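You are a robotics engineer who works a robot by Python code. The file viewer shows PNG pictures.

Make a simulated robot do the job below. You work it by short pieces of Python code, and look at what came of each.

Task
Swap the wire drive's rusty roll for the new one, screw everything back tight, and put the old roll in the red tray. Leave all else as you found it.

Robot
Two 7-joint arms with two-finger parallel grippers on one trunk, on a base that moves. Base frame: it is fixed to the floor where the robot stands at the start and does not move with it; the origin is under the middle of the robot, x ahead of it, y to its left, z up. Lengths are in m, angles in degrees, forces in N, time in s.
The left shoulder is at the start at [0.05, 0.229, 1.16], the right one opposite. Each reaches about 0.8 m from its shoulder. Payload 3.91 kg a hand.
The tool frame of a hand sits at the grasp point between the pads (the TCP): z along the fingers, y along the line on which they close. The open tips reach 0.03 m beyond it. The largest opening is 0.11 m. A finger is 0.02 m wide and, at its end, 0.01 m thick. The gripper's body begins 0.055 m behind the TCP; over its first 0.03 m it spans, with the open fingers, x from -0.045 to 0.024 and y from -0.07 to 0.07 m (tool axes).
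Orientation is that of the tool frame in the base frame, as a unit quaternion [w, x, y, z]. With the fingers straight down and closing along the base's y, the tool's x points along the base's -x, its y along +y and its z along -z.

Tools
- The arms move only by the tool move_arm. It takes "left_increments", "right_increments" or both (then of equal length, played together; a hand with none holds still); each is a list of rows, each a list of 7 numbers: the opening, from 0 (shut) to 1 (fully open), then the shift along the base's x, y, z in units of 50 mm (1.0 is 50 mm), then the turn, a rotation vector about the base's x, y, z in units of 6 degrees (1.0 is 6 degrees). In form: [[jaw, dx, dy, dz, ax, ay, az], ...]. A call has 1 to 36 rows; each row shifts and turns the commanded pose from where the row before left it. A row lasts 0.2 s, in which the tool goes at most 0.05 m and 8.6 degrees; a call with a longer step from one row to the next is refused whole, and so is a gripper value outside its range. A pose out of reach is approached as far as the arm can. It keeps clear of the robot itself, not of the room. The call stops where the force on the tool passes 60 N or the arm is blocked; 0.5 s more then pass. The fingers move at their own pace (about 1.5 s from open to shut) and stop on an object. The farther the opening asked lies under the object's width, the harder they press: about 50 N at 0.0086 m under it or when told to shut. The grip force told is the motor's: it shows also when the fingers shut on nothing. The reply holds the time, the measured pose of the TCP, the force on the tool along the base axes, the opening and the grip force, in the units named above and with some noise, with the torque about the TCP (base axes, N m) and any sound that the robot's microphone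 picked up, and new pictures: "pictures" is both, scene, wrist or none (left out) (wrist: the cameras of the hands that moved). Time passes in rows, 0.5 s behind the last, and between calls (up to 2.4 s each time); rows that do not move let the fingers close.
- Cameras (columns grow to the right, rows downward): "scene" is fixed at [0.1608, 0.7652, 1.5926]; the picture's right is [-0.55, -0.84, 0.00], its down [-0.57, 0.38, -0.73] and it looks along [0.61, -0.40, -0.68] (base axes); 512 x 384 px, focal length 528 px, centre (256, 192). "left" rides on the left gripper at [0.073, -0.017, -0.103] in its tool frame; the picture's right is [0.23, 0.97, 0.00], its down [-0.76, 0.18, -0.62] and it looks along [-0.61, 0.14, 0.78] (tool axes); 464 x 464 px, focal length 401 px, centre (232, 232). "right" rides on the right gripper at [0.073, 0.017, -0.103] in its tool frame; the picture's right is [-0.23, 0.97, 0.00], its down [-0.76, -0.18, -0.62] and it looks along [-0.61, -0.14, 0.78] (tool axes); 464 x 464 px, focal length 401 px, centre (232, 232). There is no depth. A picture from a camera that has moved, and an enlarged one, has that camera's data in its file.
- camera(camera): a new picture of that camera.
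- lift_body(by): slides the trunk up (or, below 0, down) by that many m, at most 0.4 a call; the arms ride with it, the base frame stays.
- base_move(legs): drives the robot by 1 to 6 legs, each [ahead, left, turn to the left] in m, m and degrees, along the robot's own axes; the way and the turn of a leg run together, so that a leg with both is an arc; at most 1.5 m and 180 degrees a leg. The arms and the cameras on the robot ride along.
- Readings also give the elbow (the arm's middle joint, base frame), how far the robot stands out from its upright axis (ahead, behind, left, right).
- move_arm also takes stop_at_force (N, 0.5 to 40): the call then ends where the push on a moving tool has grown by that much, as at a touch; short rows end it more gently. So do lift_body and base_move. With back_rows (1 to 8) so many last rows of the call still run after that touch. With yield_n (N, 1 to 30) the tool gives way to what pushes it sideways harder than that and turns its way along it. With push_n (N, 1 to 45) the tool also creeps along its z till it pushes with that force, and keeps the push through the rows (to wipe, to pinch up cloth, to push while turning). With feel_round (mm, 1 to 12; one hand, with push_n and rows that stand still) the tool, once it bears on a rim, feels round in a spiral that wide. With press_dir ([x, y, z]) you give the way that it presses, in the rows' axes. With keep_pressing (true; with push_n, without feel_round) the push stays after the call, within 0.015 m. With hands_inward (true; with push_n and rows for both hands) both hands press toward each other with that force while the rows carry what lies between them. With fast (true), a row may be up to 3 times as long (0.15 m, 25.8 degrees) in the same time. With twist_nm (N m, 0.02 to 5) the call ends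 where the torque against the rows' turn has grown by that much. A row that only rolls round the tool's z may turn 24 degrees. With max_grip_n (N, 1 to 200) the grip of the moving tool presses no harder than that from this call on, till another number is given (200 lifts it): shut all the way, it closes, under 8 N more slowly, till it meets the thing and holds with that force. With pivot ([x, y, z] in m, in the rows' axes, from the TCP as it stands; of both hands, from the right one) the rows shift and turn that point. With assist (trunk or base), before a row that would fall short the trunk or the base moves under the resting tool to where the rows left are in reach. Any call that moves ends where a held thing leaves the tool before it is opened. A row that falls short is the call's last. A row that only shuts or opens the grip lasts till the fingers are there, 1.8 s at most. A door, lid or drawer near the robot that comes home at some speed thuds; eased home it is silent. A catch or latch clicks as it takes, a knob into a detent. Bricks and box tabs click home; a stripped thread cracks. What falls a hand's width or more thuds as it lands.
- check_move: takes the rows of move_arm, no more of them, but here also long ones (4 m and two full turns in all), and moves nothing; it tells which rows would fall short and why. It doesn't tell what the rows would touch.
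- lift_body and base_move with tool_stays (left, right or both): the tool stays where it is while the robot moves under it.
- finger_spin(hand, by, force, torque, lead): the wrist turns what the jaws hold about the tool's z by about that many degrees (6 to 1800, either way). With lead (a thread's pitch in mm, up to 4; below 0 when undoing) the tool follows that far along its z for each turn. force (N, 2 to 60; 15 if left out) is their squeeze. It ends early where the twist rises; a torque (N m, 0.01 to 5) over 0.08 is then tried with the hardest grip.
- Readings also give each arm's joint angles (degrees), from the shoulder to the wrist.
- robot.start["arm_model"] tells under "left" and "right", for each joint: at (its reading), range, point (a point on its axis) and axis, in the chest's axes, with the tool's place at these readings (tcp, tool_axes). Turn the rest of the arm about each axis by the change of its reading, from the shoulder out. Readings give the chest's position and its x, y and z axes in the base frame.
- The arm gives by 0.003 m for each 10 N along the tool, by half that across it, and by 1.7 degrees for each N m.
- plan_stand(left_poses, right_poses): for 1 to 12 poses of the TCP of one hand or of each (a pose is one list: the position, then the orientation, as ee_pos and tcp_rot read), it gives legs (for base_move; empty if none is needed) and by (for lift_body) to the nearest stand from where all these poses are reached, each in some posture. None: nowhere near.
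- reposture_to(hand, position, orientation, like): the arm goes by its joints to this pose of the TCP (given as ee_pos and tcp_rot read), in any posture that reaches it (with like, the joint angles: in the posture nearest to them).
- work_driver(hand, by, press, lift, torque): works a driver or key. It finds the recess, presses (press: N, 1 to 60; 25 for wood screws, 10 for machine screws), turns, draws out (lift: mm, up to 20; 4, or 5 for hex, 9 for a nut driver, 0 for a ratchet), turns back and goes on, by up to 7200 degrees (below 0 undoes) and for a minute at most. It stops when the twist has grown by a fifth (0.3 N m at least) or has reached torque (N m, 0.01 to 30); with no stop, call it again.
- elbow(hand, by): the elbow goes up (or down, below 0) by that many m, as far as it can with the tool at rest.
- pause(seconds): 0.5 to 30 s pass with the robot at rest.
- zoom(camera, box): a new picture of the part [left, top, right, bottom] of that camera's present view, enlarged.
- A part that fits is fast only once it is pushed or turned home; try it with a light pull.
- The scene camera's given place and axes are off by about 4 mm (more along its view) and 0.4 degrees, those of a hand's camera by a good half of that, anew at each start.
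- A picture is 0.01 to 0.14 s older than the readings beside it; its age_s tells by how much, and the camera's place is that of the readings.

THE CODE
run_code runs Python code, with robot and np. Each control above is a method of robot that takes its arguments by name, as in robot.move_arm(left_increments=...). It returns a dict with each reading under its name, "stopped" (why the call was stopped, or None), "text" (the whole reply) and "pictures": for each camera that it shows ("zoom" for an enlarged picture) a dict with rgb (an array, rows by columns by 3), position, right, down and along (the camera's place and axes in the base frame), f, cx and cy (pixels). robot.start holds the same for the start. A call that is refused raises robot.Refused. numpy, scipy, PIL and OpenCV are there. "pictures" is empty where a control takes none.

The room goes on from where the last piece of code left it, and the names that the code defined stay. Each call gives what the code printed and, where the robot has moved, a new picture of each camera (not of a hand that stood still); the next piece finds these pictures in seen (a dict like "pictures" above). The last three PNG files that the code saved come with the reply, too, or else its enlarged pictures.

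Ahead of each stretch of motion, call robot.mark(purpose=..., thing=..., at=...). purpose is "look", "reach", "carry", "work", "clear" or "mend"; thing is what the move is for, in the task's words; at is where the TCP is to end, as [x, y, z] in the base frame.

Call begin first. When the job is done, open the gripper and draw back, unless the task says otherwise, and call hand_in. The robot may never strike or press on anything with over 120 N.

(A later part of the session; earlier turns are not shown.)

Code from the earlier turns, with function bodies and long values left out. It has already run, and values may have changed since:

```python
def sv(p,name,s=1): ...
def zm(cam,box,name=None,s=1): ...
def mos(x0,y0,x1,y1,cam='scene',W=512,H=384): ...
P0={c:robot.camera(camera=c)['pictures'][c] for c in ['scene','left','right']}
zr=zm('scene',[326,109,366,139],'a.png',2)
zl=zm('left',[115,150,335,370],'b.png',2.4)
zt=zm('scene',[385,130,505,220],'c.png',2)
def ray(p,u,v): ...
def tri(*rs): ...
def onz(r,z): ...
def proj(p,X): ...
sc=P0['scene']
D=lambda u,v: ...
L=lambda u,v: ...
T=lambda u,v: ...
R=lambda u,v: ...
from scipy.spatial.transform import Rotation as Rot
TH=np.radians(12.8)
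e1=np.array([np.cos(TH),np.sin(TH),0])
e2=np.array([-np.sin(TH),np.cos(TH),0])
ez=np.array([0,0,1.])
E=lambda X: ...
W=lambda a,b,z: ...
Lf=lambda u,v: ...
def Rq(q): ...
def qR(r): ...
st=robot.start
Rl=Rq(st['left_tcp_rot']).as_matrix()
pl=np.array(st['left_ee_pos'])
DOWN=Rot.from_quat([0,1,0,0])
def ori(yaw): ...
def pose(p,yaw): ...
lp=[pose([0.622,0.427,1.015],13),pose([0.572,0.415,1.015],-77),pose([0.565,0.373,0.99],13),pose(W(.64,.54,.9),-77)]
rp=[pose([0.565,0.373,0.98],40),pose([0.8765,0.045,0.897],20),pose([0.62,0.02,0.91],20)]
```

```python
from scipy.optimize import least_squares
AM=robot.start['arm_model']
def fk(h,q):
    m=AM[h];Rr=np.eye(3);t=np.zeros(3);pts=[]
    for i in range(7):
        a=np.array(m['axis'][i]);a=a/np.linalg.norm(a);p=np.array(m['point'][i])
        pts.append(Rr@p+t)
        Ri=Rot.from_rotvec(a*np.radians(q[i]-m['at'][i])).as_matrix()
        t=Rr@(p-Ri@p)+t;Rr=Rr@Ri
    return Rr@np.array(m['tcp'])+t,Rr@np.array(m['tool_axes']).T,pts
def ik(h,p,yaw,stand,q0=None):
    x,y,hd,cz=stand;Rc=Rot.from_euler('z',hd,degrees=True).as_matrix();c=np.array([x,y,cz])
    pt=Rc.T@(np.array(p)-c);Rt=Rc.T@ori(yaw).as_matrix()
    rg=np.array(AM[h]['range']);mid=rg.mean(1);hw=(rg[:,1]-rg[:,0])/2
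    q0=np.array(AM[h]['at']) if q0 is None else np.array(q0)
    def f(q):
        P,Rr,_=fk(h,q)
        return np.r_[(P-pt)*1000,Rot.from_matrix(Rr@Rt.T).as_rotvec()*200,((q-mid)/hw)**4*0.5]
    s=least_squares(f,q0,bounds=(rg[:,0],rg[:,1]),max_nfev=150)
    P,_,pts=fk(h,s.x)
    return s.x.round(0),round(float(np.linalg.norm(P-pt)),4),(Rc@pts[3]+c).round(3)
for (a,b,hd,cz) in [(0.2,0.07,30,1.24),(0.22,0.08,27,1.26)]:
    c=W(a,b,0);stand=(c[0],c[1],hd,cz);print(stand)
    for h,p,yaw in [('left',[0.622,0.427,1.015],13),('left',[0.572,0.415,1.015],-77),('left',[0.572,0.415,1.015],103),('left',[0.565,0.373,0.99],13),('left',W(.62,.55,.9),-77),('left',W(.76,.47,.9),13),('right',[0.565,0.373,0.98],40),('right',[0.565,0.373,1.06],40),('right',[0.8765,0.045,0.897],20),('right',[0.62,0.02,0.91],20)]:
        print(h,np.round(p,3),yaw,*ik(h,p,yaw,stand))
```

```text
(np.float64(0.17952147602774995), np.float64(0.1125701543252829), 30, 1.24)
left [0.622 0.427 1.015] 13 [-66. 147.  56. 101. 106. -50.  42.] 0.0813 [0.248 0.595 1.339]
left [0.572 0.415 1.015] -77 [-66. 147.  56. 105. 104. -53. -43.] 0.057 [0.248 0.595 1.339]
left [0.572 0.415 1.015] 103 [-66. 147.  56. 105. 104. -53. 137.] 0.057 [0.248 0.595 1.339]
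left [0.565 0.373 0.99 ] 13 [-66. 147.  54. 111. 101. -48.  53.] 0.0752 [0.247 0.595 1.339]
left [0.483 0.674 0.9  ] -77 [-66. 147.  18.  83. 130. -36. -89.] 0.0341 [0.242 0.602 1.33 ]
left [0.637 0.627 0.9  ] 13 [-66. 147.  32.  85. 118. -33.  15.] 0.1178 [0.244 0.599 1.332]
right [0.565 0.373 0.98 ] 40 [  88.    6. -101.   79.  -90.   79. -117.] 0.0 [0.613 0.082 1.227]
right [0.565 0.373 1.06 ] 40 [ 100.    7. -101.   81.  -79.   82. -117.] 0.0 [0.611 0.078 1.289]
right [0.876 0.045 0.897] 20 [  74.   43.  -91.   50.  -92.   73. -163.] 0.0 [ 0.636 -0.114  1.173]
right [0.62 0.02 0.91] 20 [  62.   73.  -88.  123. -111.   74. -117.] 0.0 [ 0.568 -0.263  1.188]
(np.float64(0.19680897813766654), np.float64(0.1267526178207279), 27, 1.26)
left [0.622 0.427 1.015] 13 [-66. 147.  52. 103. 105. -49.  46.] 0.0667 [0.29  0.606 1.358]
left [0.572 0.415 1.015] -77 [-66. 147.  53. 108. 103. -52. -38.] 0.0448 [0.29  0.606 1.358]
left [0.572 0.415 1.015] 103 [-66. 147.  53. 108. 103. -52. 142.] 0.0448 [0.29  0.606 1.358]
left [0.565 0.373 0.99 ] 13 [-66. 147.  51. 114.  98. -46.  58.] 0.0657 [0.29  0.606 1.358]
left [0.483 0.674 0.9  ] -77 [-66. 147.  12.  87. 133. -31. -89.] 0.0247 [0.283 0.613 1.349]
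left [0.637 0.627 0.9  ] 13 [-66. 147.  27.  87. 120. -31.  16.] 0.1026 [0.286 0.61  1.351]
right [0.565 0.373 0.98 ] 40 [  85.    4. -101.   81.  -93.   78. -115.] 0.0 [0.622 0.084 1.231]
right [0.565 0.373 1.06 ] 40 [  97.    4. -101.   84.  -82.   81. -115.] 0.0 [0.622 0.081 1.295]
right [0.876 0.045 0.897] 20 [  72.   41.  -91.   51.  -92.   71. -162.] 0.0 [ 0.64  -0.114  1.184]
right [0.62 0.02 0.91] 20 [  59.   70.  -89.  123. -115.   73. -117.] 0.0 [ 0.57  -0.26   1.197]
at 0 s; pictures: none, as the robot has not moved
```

```python
for (a,b,hd,cz) in [(0.2,0.07,30,1.24),(0.19,0.07,30,1.16)]:
    c=W(a,b,0);stand=(c[0],c[1],hd,cz);print(stand)
    for h,p,yaw in [('left',[0.622,0.427,1.015],13),('left',[0.622,0.427,1.1],13),('left',[0.572,0.415,1.015],-77),('left',[0.572,0.415,1.015],103),('left',[0.565,0.373,0.99],13),('left',W(.60,.53,.9),-77),('left',W(.74,.45,.9),13),('left',W(.52,.43,.9),13),('right',[0.565,0.373,0.98],103),('right',[0.565,0.373,1.06],103),('right',[0.8765,0.045,0.897],103),('right',[0.62,0.02,0.91],103)]:
        print(h,np.round(p,3),yaw,*ik(h,p,yaw,stand,[70,45,-90,90,90,-80,30] if h=='left' else None))
for n,a in [('foot far L',(60,765)),('foot near L',(386,1042))]: print(n,E(onz(D(*a),0.866)))
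print(E(np.array([0.622,0.427,1])),E(np.array([0.572,0.415,1])))
```

```text
(np.float64(0.17952147602774995), np.float64(0.1125701543252829), 30, 1.24)
left [0.622 0.427 1.015] 13 [ 91.  14. -98.  70.  93. -83.  39.] 0.0 [0.345 0.537 1.241]
left [0.622 0.427 1.1  ] 13 [ 102.   14. -101.   69.  104.  -87.   37.] 0.0 [0.341 0.533 1.301]
left [0.572 0.415 1.015] -77 [  92.   22. -100.   87.   93.  -81.  -43.] 0.0 [0.316 0.567 1.249]
left [0.572 0.415 1.015] 103 [  93.   22. -100.   87.   93.  -81.  137.] 0.0 [0.316 0.566 1.251]
left [0.565 0.373 0.99 ] 13 [  89.   18. -100.   89.   89.  -80.   54.] 0.0 [0.33  0.553 1.232]
left [0.468 0.65  0.9  ] -77 [ 71.  49. -87.  78.  80. -76. -77.] 0.0 [0.178 0.63  1.168]
left [0.622 0.603 0.9  ] 13 [ 74.  13. -83.  31.  79. -78.   2.] 0.0 [0.339 0.526 1.156]
left [0.412 0.535 0.9  ] 13 [ 67.  56. -90. 108.  72. -76.  37.] 0.0 [0.139 0.636 1.166]
right [0.565 0.373 0.98 ] 103 [  92.    6. -105.   84.  -90.   75. -172.] 0.0082 [0.614 0.081 1.243]
right [0.565 0.373 1.06 ] 103 [  93.    8.  -91.   85.  -90.   89. -172.] 0.0093 [0.618 0.072 1.253]
right [0.876 0.045 0.897] 103 [ 101.   44. -147.   88. -121.   34. -172.] 0.0425 [ 0.64  -0.127  1.267]
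right [0.62 0.02 0.91] 103 [ 109.   57. -147.  128. -116.   55. -172.] 0.0176 [ 0.614 -0.195  1.282]
(np.float64(0.1697699824846943), np.float64(0.11035466934908822), 30, 1.16)
left [0.622 0.427 1.015] 13 [ 101.   12. -100.   66.  103.  -87.   36.] 0.0 [0.338 0.524 1.215]
left [0.622 0.427 1.1  ] 13 [ 111.   10. -102.   60.  112.  -93.   32.] 0.0 [0.333 0.507 1.266]
left [0.572 0.415 1.015] -77 [ 103.   20. -101.   83.  103.  -85.  -46.] 0.0 [0.307 0.555 1.225]
left [0.572 0.415 1.015] 103 [ 105.   20. -103.   83.  105.  -84.  134.] 0.0 [0.306 0.553 1.232]
left [0.565 0.373 0.99 ] 13 [ 101.   17. -101.   87.  101.  -83.   52.] 0.0 [0.32  0.545 1.212]
left [0.468 0.65  0.9  ] -77 [ 84.  50. -94.  81.  88. -81. -76.] 0.0 [0.171 0.635 1.137]
left [0.622 0.603 0.9  ] 13 [ 83.  15. -90.  36.  87. -84.   4.] 0.0 [0.331 0.537 1.124]
left [0.412 0.535 0.9  ] 13 [ 84.  57. -96. 111.  83. -81.  38.] 0.0 [0.135 0.641 1.138]
right [0.565 0.373 0.98 ] 103 [  93.    8.  -92.   85.  -90.   88. -172.] 0.0116 [0.608 0.069 1.176]
right [0.565 0.373 1.06 ] 103 [  94.    7.  -79.   82.  -90.  101. -172.] 0.0141 [0.605 0.074 1.186]
right [0.876 0.045 0.897] 103 [ 112.   46. -147.   94. -116.   42. -172.] 0.0511 [ 0.62  -0.142  1.227]
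right [0.62 0.02 0.91] 103 [ 125.   58. -147.  134. -105.   64. -172.] 0.0273 [ 0.588 -0.209  1.245]
foot far L [0.7069 0.399  0.866 ]
foot near L [0.5885 0.3983 0.866 ]
[0.7011 0.2786 1.    ] [0.6497 0.278  1.    ]
at 0 s; pictures: none, as the robot has not moved
```

```python
robot.mark(purpose='reach',thing="wire drive's brass cover knob",at=[0.622,0.427,1.015])
r=robot.lift_body(by=0.08);print(r['stopped'])
r=robot.base_move(legs=[[0.203,0.079,30]]);print(r['text'])
```

```text
None
time: 3.8
left_ee_pos: [0.2618, 0.6054, 1.2488]
left_tcp_rot: [0.0, -0.259, 0.966, -0.001]
left_ft_force: [-0.2, 0.4, 0.3]
left_wrist_torque: [0.01, 0.0, 0.01]
left_finger_gap: 0.1099
left_grasp_force: 0.0
left_joint angles: [7.5, 117.9, 14.5, 115.0, 124.8, -96.7, 28.9]
left_elbow: [-0.0366, 0.5808, 1.3923]
right_ee_pos: [0.4436, 0.3508, 1.238]
right_tcp_rot: [0.0, -0.26, 0.966, 0.0]
right_ft_force: [-0.1, 0.1, -0.3]
right_wrist_torque: [-0.01, -0.02, -0.01]
right_finger_gap: 0.1102
right_grasp_force: 0.0
right_joint angles: [106.7, 3.1, -73.0, 91.5, -72.1, 106.7, -86.4]
right_elbow: [0.584, 0.1037, 1.3349]
trunk travel left (down, up): [-0.461, 0.042]
robot x, y, heading: [0.1755, 0.1254, 30.2]
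stands out: [0.41, 0.295, 0.574, 0.295]
chest position: [0.1729, 0.125, 1.2414]
chest axes: [[0.8654, 0.5011, -0.0003], [-0.5011, 0.8654, -0.0003], [0.0001, 0.0004, 1.0]]
at 4 s; pictures: scene, right, left
```

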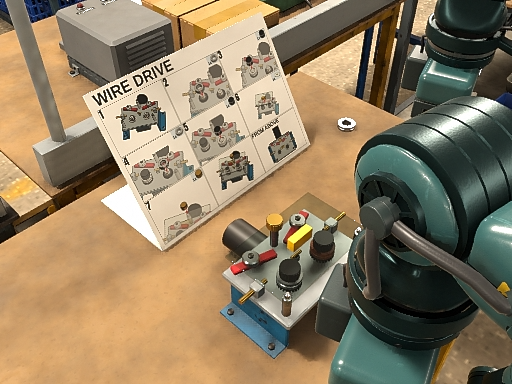

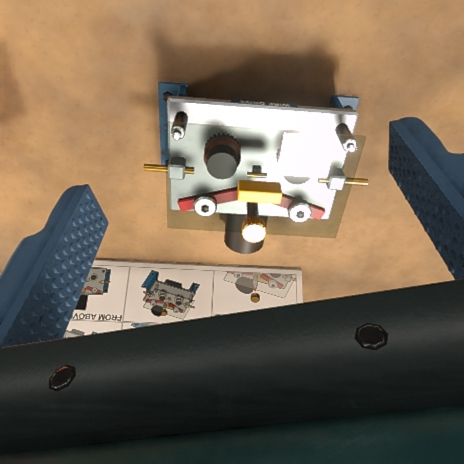

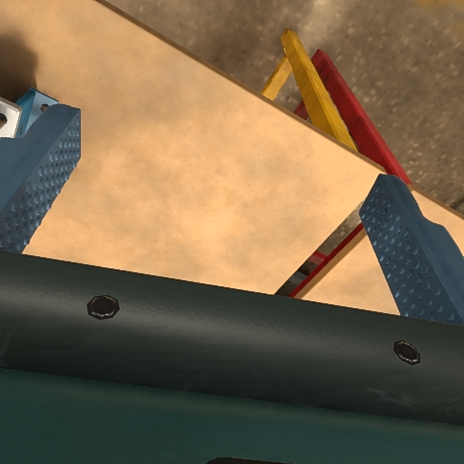

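```python
S1=r
V1=zm('right',[140,60,372,292],'a.png',2.5)
V1b=zm('right',[200,130,320,250],'b.png',2.5)
V1full=seen['right']
print({k:v for k,v in V1.items() if k!='rgb'})
```

```text
{'position': array([0.3717, 0.3291, 1.342 ]), 'right': array([-0.2916,  0.9566,  0.0016]), 'down': array([0.7473, 0.2268, 0.6246]), 'along': array([ 0.5971,  0.1833, -0.7809]), 'f': 802.1, 'cx': 184.0, 'cy': 344.0, 'age_s': 0.102}
at 4 s; pictures: a.png, b.png
```

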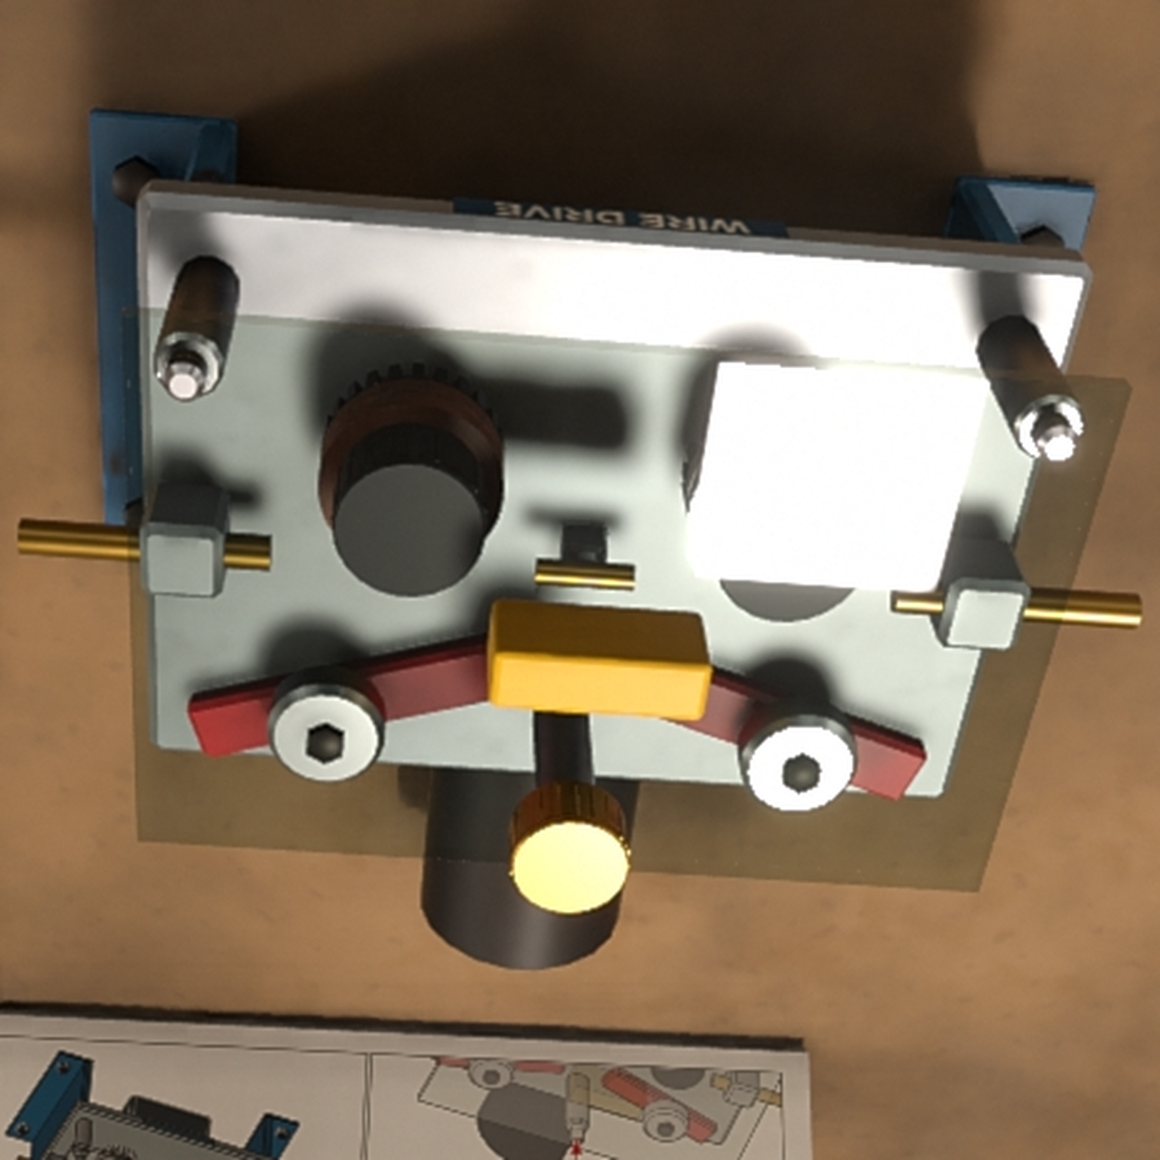

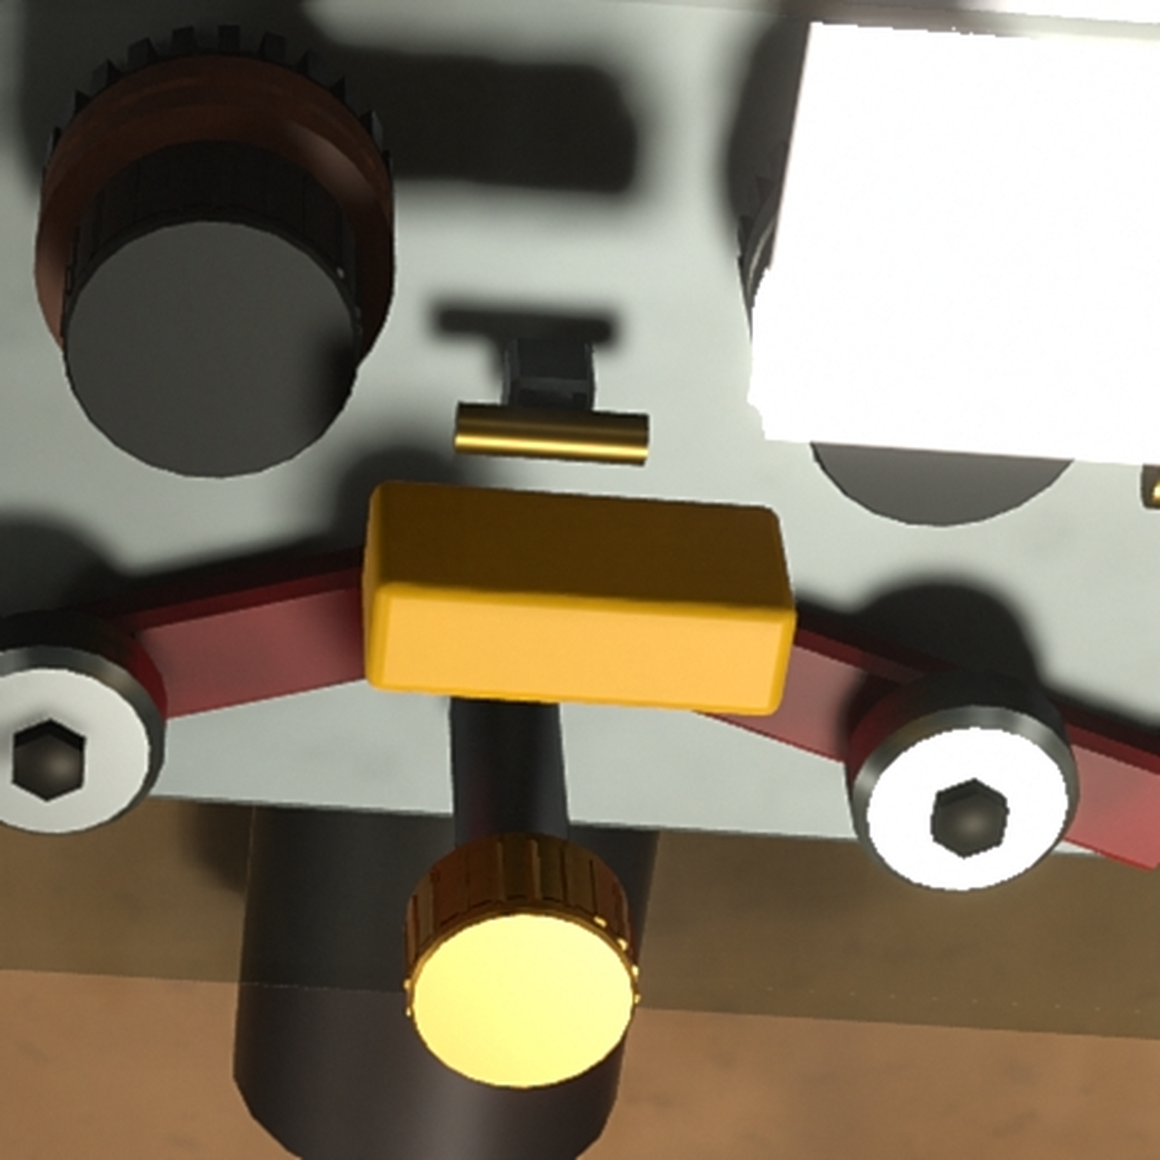

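```python
A=lambda u,v:ray(V1,u/2.5,v/2.5)
for n,a,b in [('pinL top',(464,652),(1057,445)),('pinR top',(895,263),(182,383)),('brass top',(388,205),(571,867)),('black top',(682,315),(410,529)),('cover far L',(91,431),(978,891)),('cover far R',(589,42),(138,841)),('cover near L',(476,719),(1131,384)),('bolt L',(245,420),(801,775)),('bolt R',(526,195),(324,746)),('handle top',(541,291),(599,686)),('foot corner',(386,1042),(1096,185))]:
    X,e=tri(D(*a),A(*b));print(n,X,e,E(X))
def cur(h,r=None):
    r=r or LAST
    return np.array(r[h+'_ee_pos']),Rq(r[h+'_tcp_rot'])
LAST=S1
CMD={'left':[np.array(S1['left_ee_pos']),ori(30.05),1.0],'right':[np.array(S1['right_ee_pos']),ori(30.1),1.0]}
def path(h,wps,jaw=None,v=0.04,w=7.5,start=None,ease=True):
    """wps: list of (pos, Rot or yaw); smooth path through them -> rows"""
    p0,r0,j0=start or CMD[h]
    ps=[np.array(p0)];rs=[r0]
    for p,o in wps:
        ps.append(np.array(p,float));rs.append(rs[-1] if o is None else (o if isinstance(o,Rot) else ori(o)))
    P=[ps[0]];RV=[np.zeros(3)]
    for i in range(1,len(ps)):
        rv=(rs[i]*rs[i-1].inv()).as_rotvec()
        c=max(np.linalg.norm(ps[i]-ps[i-1])/v,np.degrees(np.linalg.norm(rv))/w,0.05)
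        n=max(1,int(np.ceil(c*20)))
        for k in range(1,n+1):
            P.append(ps[i-1]+(ps[i]-ps[i-1])*k/n);RV.append((Rot.from_rotvec(rv*k/n)*rs[i-1]))
    RV[0]=r0
    T=(len(P)-1)/20
    n=max(1,int(np.ceil(T+(1 if ease and T>1 else 0))))
    wts=np.ones(n)
    if ease and n>2: wts[0]=wts[-1]=0.5
    s=np.r_[0,np.cumsum(wts)/wts.sum()]
    idx=np.round(s*(len(P)-1)).astype(int)
    j=j0 if jaw is None else jaw
    rows=[[float(j)]+list((P[b]-P[a])/0.05)+list(np.degrees((RV[b]*RV[a].inv()).as_rotvec())/6) for a,b in zip(idx[:-1],idx[1:])]
    return [[float(x) for x in r_] for r_ in rows],[ps[-1],rs[-1],j]
def yawof(R_):
    m=(R_*DOWN.inv());return m.as_euler('zyx',degrees=True)
def rep(r,h):
    print(h,'t',r.get('time'),'stop:',r['stopped'],'pos',r[h+'_ee_pos'],'ypr',yawof(Rq(r[h+'_tcp_rot'])).round(1),'F',r[h+'_ft_force'],'T',r[h+'_wrist_torque'],'gap',r[h+'_finger_gap'],'grip',r[h+'_grasp_force'],'q',r[h+'_joint angles'])
    ex=[k for k in r if k not in robot.start and k not in('pictures',)]
    for k in ex: print('  ',k,':',r[k])
def go(h,wps,jaw=None,v=0.04,w=7.5,**kw):
    global LAST
    rows,end=path(h,wps,jaw,v,w)
    r=robot.move_arm(**{h+'_increments':rows},**kw);LAST=r
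    if r['stopped']: CMD[h]=[*cur(h,r),end[2]]
    else: CMD[h]=end
    rep(r,h);return r
def chk(h,wps,**kw):
    rows,end=path(h,wps,**kw);print(robot.check_move(**{h+'_increments':rows})['text'])
chk('right',[([0.618,0.427,1.075],10),([0.622,0.427,1.015],10)])
```

```text
pinL top [0.5048 0.4902 0.9911] [0.0038, 0.0038] [0.6009 0.3661 0.9911]
pinR top [0.5403 0.3274 0.9937] [0.0033, 0.0033] [0.5994 0.1995 0.9937]
brass top [0.6198 0.4308 1.0057] [0.0032, 0.0032] [0.6999 0.2828 1.0057]
black top [0.563  0.3779 0.9837] [0.0032, 0.0032] [0.6327 0.2438 0.9837]
cover far L [0.6111 0.5265 0.9886] [0.0042, 0.0042] [0.7126 0.378  0.9886]
cover far R [0.6503 0.3412 0.993 ] [0.003, 0.003] [0.7097 0.1887 0.993 ]
cover near L [0.4896 0.4981 0.9896] [0.0042, 0.0042] [0.5878 0.3773 0.9896]
bolt L [0.6066 0.4839 0.9682] [0.0034, 0.0034] [0.6987 0.3375 0.9682]
bolt R [0.6299 0.3768 0.9698] [0.003, 0.003] [0.6977 0.2279 0.9698]
handle top [0.5706 0.4194 1.0113] [0.0034, 0.0034] [0.6493 0.2826 1.0113]
foot corner [0.4871 0.5217 0.8731] [0.0044, 0.0044] [0.5906 0.4008 0.8731]
every row is in reach
at 4 s; pictures: scene
```

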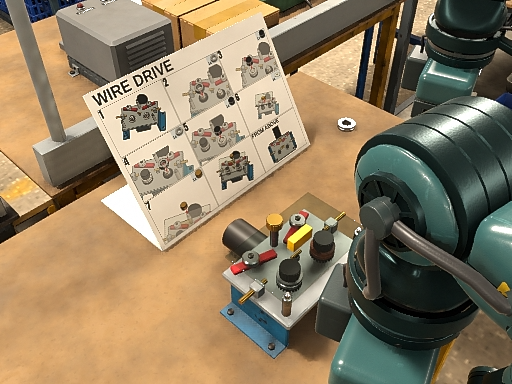

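```python
robot.mark(purpose='reach',thing="wire drive's brass cover knob",at=[0.622,0.429,1.018])
S2=go('right',[([0.622,0.429,1.08],13)],jaw=0.45)
V2=zm('right',[0,0,464,464],'a.png',2.5)
V2b=zm('right',[170,60,310,200],'b.png',2.5)
```

```text
right t 5.8 stop: None pos [0.6215, 0.4306, 1.0797] ypr [13.   0.1 -0.2] F [-0.3, -0.3, 0.0] T [0.02, -0.01, 0.01] gap 0.0495 grip 0.0 q [95.2, -1.8, -93.5, 54.6, -83.5, 90.3, -106.6]
   right joints allow a turn about the tool's z of : [280.0, -60.0]
at 6 s; pictures: scene, right, a.png, b.png
```

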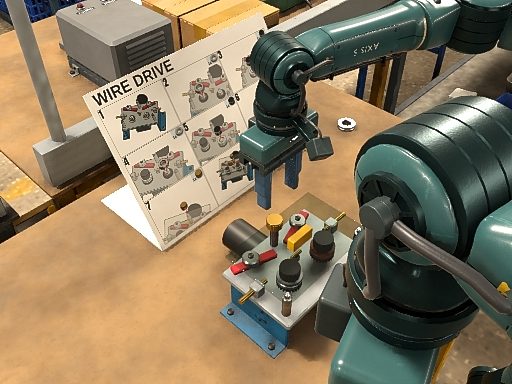

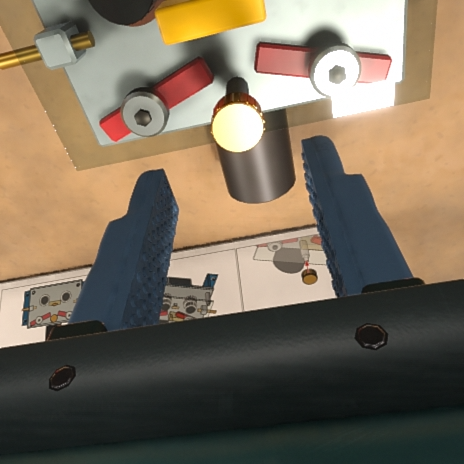

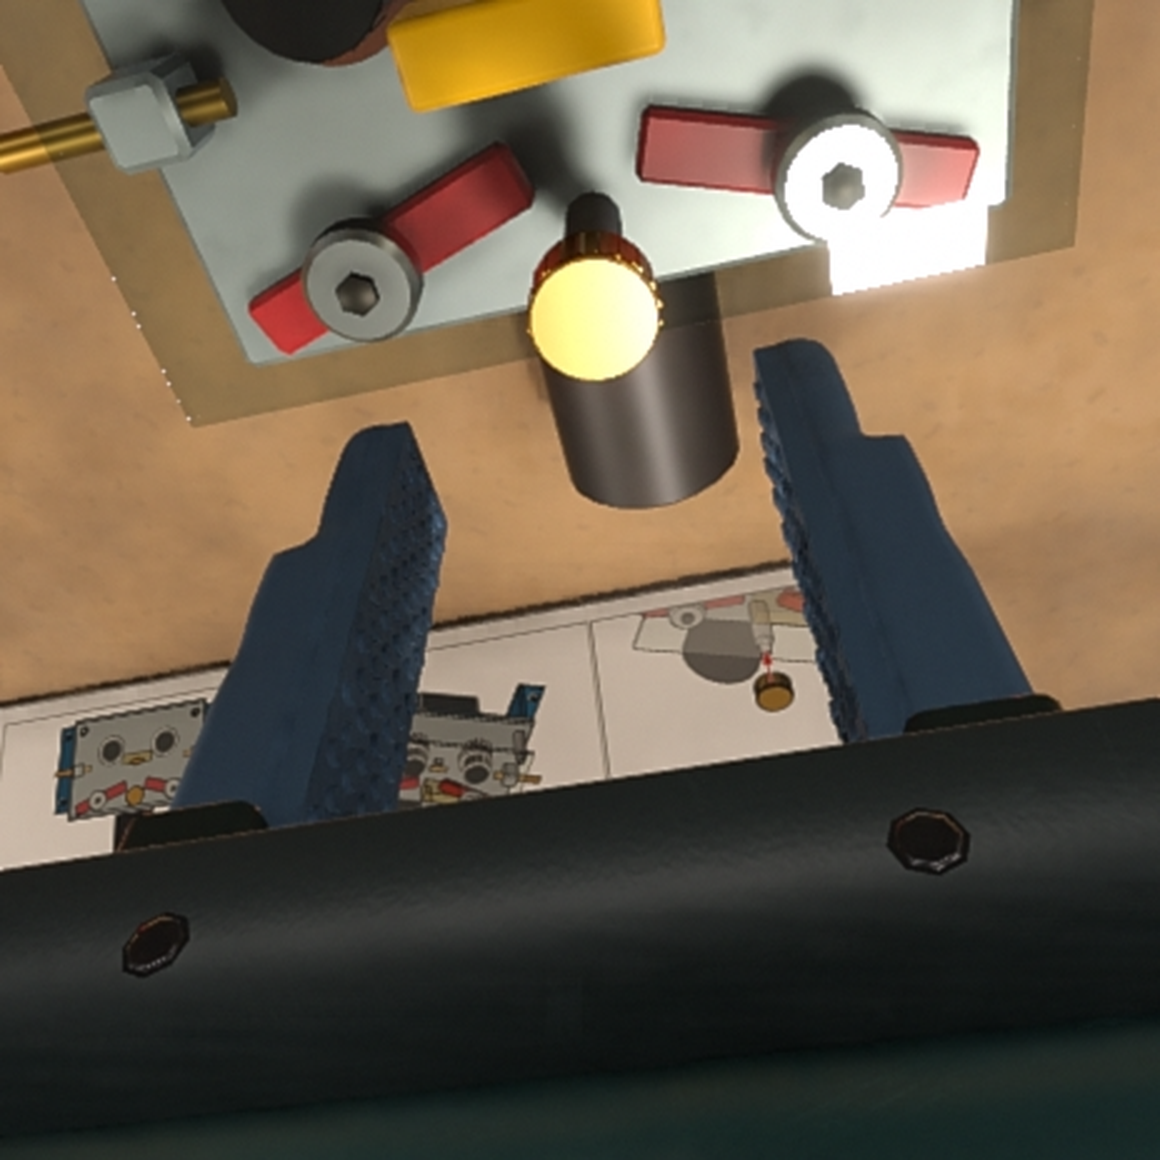

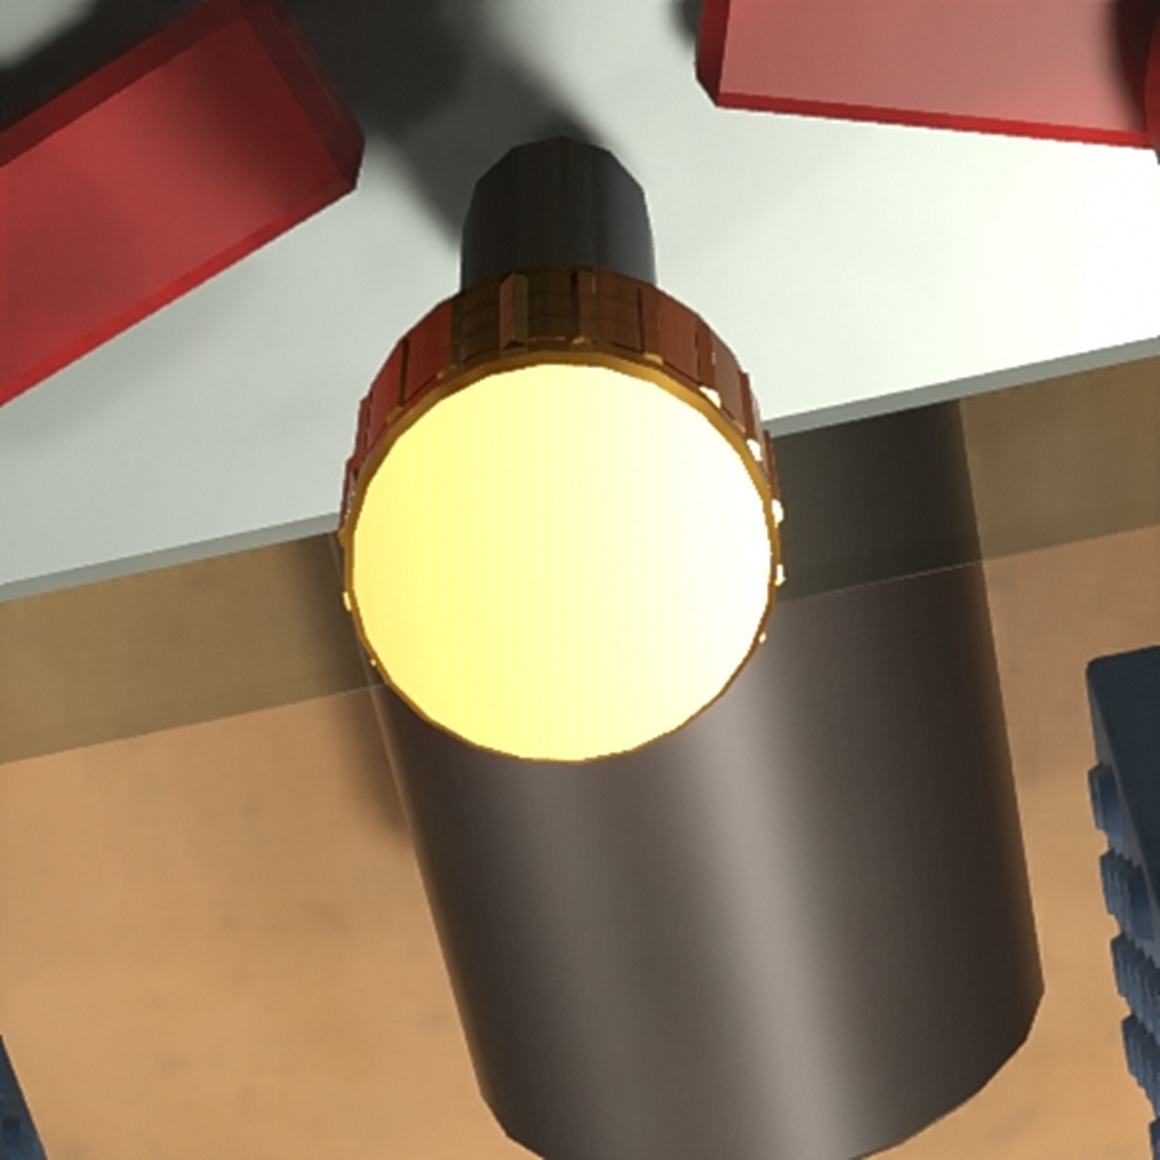

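```python
V2c=zm('right',[130,110,350,330],'a.png',2.5)
SC2=zm('scene',[235,160,335,235],'b.png',2.5)
```

```text
at 6 s; pictures: a.png, b.png
```

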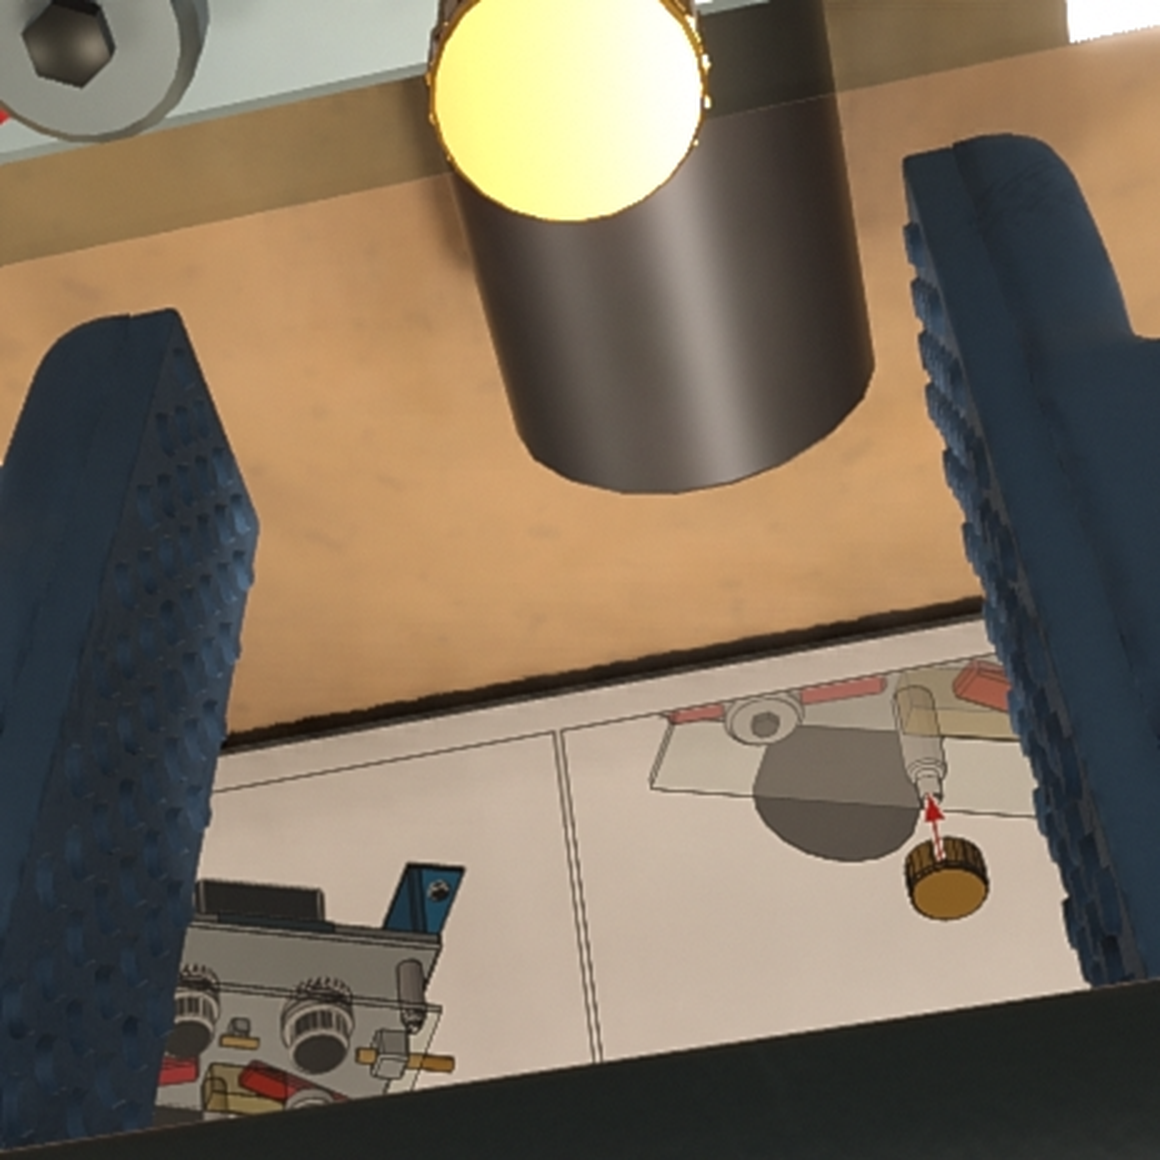

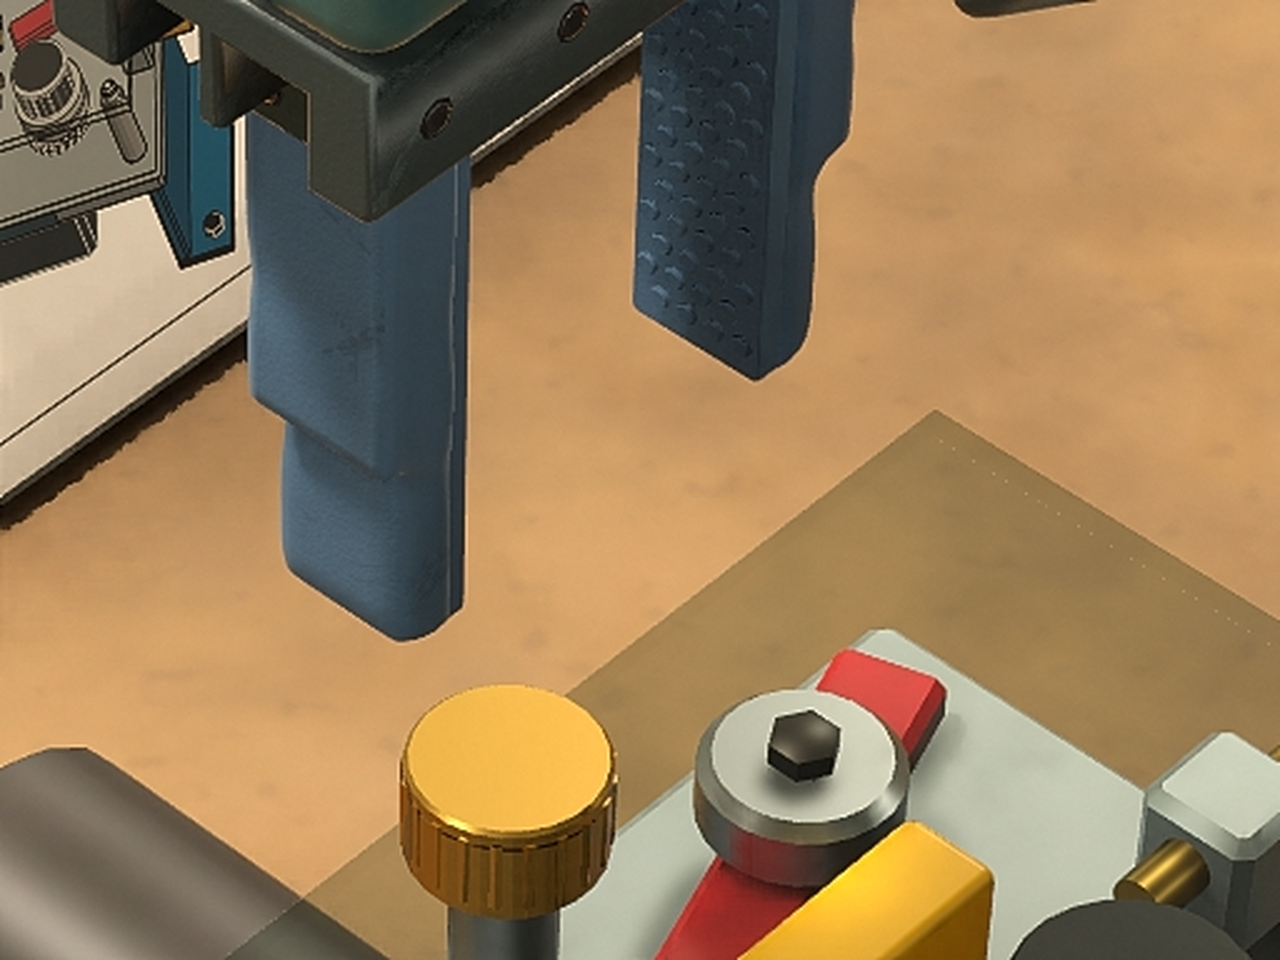

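```python
OBS=[]  # (cam, view id, pic, point name, u, v, sigma px in that pic)
FOBS=[] # finger corners: (cam, view id, pic, state, hand, sx, sy, u,v,sig)
def add(cam,vid,pic,s,d,sig=1.5):
    for n,(u,v) in d.items(): OBS.append((cam,vid,pic,n,u/s,v/s,sig/s))
scD=dict(sc);scD['f']=sc['f']*6;scD['cx']=(sc['cx']-210)*6;scD['cy']=(sc['cy']-185)*6
add('scene',None,scD,1,{'pinL':(464,652),'pinR':(895,263),'brass':(388,205),'black':(682,314),'cFL':(91,429),'cFR':(589,42),'cNL':(470,716),'cNR':(958,270),'boltL':(245,420),'boltR':(526,195),'handle':(541,288),'foot':(386,1042),'footbolt':(370,965),'tubeL':(180,704),'blockR':(725,217),'blockL':(281,597)},2)
add('left','L0',zl,2.4,{'pinL':(955,634),'footbolt':(985,315),'foot':(1033,252),'tubeL':(1084,699),'cNL':(1018,572),'cNR':(41,568),'blockL':(924,721)},3)
add('right','V1',V1,2.5,{'pinL':(1057,445),'pinR':(182,383),'brass':(571,867),'black':(410,530),'cFL':(978,891),'cFR':(138,841),'cNL':(1131,386),'boltL':(801,775),'boltR':(324,746),'handle':(599,686),'foot':(1096,185),'tubeL':(1141,611),'blockR':(180,563),'blockL':(981,618)},2)
add('right','V2',V2,2.5,{'brass':(595,320),'cFL':(1075,245),'cFR':(192,426),'boltL':(844,187),'boltR':(356,296),'blockR':(132,124)},2)
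FOBS=[('right',V2c,S2,'right',1,-1,176/2.5,308/2.5,1),('right',V2c,S2,'right',-1,-1,260/2.5,526/2.5,1),('right',V2c,S2,'right',1,1,903/2.5,158/2.5,1),
('right',P0['right'],robot.start,'right',1,-1,88,184.7,.7),('right',P0['right'],robot.start,'right',-1,-1,108.3,223.5,.7),('right',P0['right'],robot.start,'right',1,1,389.5,121.5,.7),('right',P0['right'],robot.start,'right',-1,1,389,167.5,.7),
('left',P0['left'],robot.start,'left',1,-1,80.7,108.5,.7),('left',P0['left'],robot.start,'left',-1,-1,81,156,.7),('left',P0['left'],robot.start,'left',1,1,379.5,173.5,.7),('left',P0['left'],robot.start,'left',-1,1,359,212.5,.7),
('scene',SC2,S2,'right',1,-1,755/2.5,381/2.5,1.5),('scene',SC2,S2,'right',-1,-1,633/2.5,304/2.5,1.5),('scene',SC2,S2,'right',1,1,463/2.5,608/2.5,1.5)]
def camM(p): return np.array([p['right'],p['down'],p['along']])
# nominal hand camera in tool frame
NOM={}
for h,pp,ss in [('left',[P0['left'],seen.get('left',P0['left'])][:1],[robot.start]),('right',[P0['right'],V1,V2],[robot.start,S1,S2])]:
    o=[];
    for p,s in zip(pp,ss):
        t,Rr=cur(h,s);o.append((Rr.inv().apply(p['position']-t),camM(p)@Rr.as_matrix()));print(h,o[-1][0],o[-1][1].ravel())
    NOM[h]=(np.mean([a for a,b in o],0),np.mean([b for a,b in o],0))
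def BA(verbose=True):
    global CAL,PT,VW,FW
    names=sorted({o[3] for o in OBS});vids=sorted({o[1] for o in OBS if o[1]});cams=['scene','left','right']
    X0=[]
    for n in names:
        rs=[ray(o[2],o[4],o[5]) for o in OBS if o[3]==n];X0.append(tri(*rs)[0] if len(rs)>1 else onz(rs[0],.95))
    def un(x):
        return dict(zip(cams,x[:18].reshape(3,6))),x[18:21],dict(zip(vids,x[21:21+6*len(vids)].reshape(-1,6))),dict(zip(names,x[21+6*len(vids):].reshape(-1,3)))
    def pj(pic,c,Xc):
        Y=Rot.from_rotvec(c[3:]).apply(Xc-c[:3]);return np.array([pic['cx']+pic['f']*Y[0]/Y[2],pic['cy']+pic['f']*Y[1]/Y[2]])
    def f(x):
        C,fw,Vw,Pn=un(x);res=[]
        for cam,vid,pic,n,u,v,sg in OBS:
            c=C[cam]+(Vw[vid] if vid else 0)
            res+=list((pj(pic,c,camM(pic)@(Pn[n]-pic['position']))-[u,v])/sg)
        for cam,pic,s,h,sx,sy,u,v,sg in FOBS:
            Xt=np.array([sx*fw[0],sy*(s[h+'_finger_gap']/2+fw[2]),fw[1]])
            if cam==h: Xc=NOM[h][1]@(Xt-NOM[h][0])
            else: t,Rr=cur(h,s);Xc=camM(pic)@(Rr.apply(Xt)+t-pic['position'])
            res+=list((pj(pic,C[cam],Xc)-[u,v])/sg)
        res+=list(C['scene']/[.004,.004,.008,.006,.006,.006])
        for h in['left','right']: res+=list(C[h]/[.0025,.0025,.004,.004,.004,.004])
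        for k in vids: res+=list(Vw[k]/[.0005,.0005,.0005,.001,.001,.001])
        res+=[(fw[0]-.01)/.001,(fw[1]-.03)/.001,fw[2]/.0005]
        for a,b in LEVEL: res.append((Pn[a][2]-Pn[b][2])/.0003)
        for n,X,sg in KNOWN: res+=list((Pn[n]-X)/sg)
        return np.array(res)
    s=least_squares(f,np.r_[np.zeros(18),.01,.03,0,np.zeros(6*len(vids)),np.ravel(X0)],x_scale=.001,loss='soft_l1')
    CAL,FW,VW,PT=un(s.x)
    cov=np.linalg.inv(s.jac.T@s.jac);sd=un(np.sqrt(np.diag(cov)))
    if verbose:
        print('cost',s.cost,len(s.fun));print(CAL,FW);print(VW)
        for n in names: print(n,PT[n],E(PT[n]),sd[3][n])
        rr=s.fun[:2*len(OBS)].reshape(-1,2)
        print([(o[0],o[1],o[3],q.round(1)) for o,q in zip(OBS,rr) if abs(q).max()>2])
        print(s.fun[2*len(OBS):2*len(OBS)+2*len(FOBS)].round(1))
LEVEL=[('pinL','pinR'),('cFL','cFR'),('cFL','cNL'),('cFL','cNR'),('boltL','boltR'),('blockL','blockR')];KNOWN=[]
BA()
```

```text
left [ 0.0743 -0.017  -0.104 ] [ 0.2256  0.9742  0.0019 -0.76    0.1771 -0.6254 -0.6097  0.1397  0.7803]
right [ 0.072   0.0171 -0.1032] [-0.2283  0.9736 -0.0006 -0.7605 -0.1786 -0.6243 -0.6079 -0.1421  0.7812]
right [ 0.0731  0.0173 -0.104 ] [-0.228   0.9737 -0.0016 -0.7602 -0.1789 -0.6246 -0.6084 -0.1412  0.7809]
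right [ 0.0727  0.016  -0.104 ] [-0.227   0.9739 -0.     -0.7615 -0.1775 -0.6233 -0.607  -0.1415  0.782 ]
cost 14.960250504711428 159
{'scene': array([-0.0046, -0.0005, -0.0019,  0.0014,  0.0016, -0.0072]), 'left': array([-0.0008,  0.0007,  0.0005,  0.0024, -0.0049,  0.0021]), 'right': array([-0.0015, -0.0043,  0.0003, -0.001 ,  0.0002,  0.0007])} [0.0095 0.0299 0.0008]
{'L0': array([ 0.0001,  0.0001, -0.0001,  0.0002, -0.0003, -0.0001]), 'V1': array([-0.0002, -0.0001,  0.0001, -0.0001,  0.0003,  0.0001]), 'V2': array([ 0.0004,  0.0002,  0.0002,  0.0003, -0.0004,  0.0001])}
black [0.5691 0.377  0.9713] [0.6385 0.2416 0.9713] [0.0009 0.0006 0.0017]
blockL [0.5624 0.5079 0.9543] [0.661  0.3707 0.9543] [0.0008 0.0007 0.0015]
blockR [0.6009 0.3332 0.9543] [0.6598 0.1918 0.9543] [0.0008 0.0008 0.0015]
boltL [0.6132 0.4855 0.9564] [0.7055 0.3376 0.9564] [0.0008 0.0006 0.0015]
boltR [0.6379 0.3757 0.9564] [0.7053 0.2251 0.9564] [0.0009 0.0007 0.0015]
brass [0.6272 0.4312 0.994 ] [0.7071 0.2815 0.994 ] [0.0009 0.0005 0.0015]
cFL [0.6177 0.5287 0.9786] [0.7195 0.3788 0.9786] [0.0008 0.0006 0.0014]
cFR [0.6599 0.3388 0.9786] [0.7185 0.1842 0.9786] [0.0009 0.0008 0.0014]
cNL [0.4942 0.5006 0.9786] [0.5928 0.3787 0.9786] [0.0007 0.0006 0.0014]
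cNR [0.536  0.3119 0.9786] [0.5918 0.1854 0.9786] [0.0009 0.0009 0.0014]
foot [0.491  0.5242 0.8602] [0.595  0.4024 0.8602] [0.0009 0.0009 0.0021]
footbolt [0.5085 0.5171 0.8655] [0.6105 0.3915 0.8655] [0.0012 0.0009 0.0023]
handle [0.5765 0.4195 1.0004] [0.6551 0.2813 1.0004] [0.0008 0.0006 0.0015]
pinL [0.5089 0.492  0.9807] [0.6052 0.3671 0.9807] [0.0007 0.0006 0.0014]
pinR [0.546  0.3251 0.9807] [0.6044 0.196  0.9807] [0.0008 0.0007 0.0014]
tubeL [0.5528 0.5441 0.9488] [0.6596 0.4081 0.9488] [0.0009 0.0007 0.0017]
[]
[ 0.2  0.8 -0.3 -0.6 -0.4 -0.3 -0.3  0.1  0.1 -0.4  0.5 -0.6  0.3  1.6
  0.3 -0.1 -0.2  0.7  0.1 -0.2 -0.4 -0.4 -0.5 -0.1 -0.1  0.8 -0.3 -0.8]
at 6 s; pictures: none, as the robot has not moved
```

```python
print([p['position'] for p in (V2,V2b,V2c,seen['right'])],CMD['right'][0])
robot.mark(purpose='reach',thing="wire drive's brass cover knob",at=[0.627,0.431,1.013])
S3=go('right',[([0.627,0.4303,1.04],13),([0.6272,0.4305,1.013],13)],jaw=0.33,v=0.025)
V3=zm('right',[0,0,464,464],'a.png',2.5)
V3c=zm('right',[130,80,350,300],'b.png',2.5)
SC3=zm('scene',[235,185,335,260],'c.png',2.5)
print([p['position'] for p in (V3,V3c)])
```

```text
[array([0.5472, 0.4303, 1.1838]), array([0.5472, 0.4303, 1.1838]), array([0.5472, 0.4303, 1.1838]), array([0.5472, 0.4303, 1.1838])] [0.622 0.429 1.08 ]
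right t 6.9 stop: None pos [0.6281, 0.4311, 1.013] ypr [13.  -0.1  0.1] F [-0.1, 0.6, -0.4] T [0.01, 0.01, 0.02] gap 0.0365 grip 0.0 q [88.9, -2.3, -96.6, 52.9, -87.0, 83.9, -107.8]
   right joints allow a turn about the tool's z of : [280.0, -60.0]
[array([0.5528, 0.4312, 1.1158]), array([0.5528, 0.4312, 1.1158])]
at 7 s; pictures: scene, right, a.png, b.png, c.png
```

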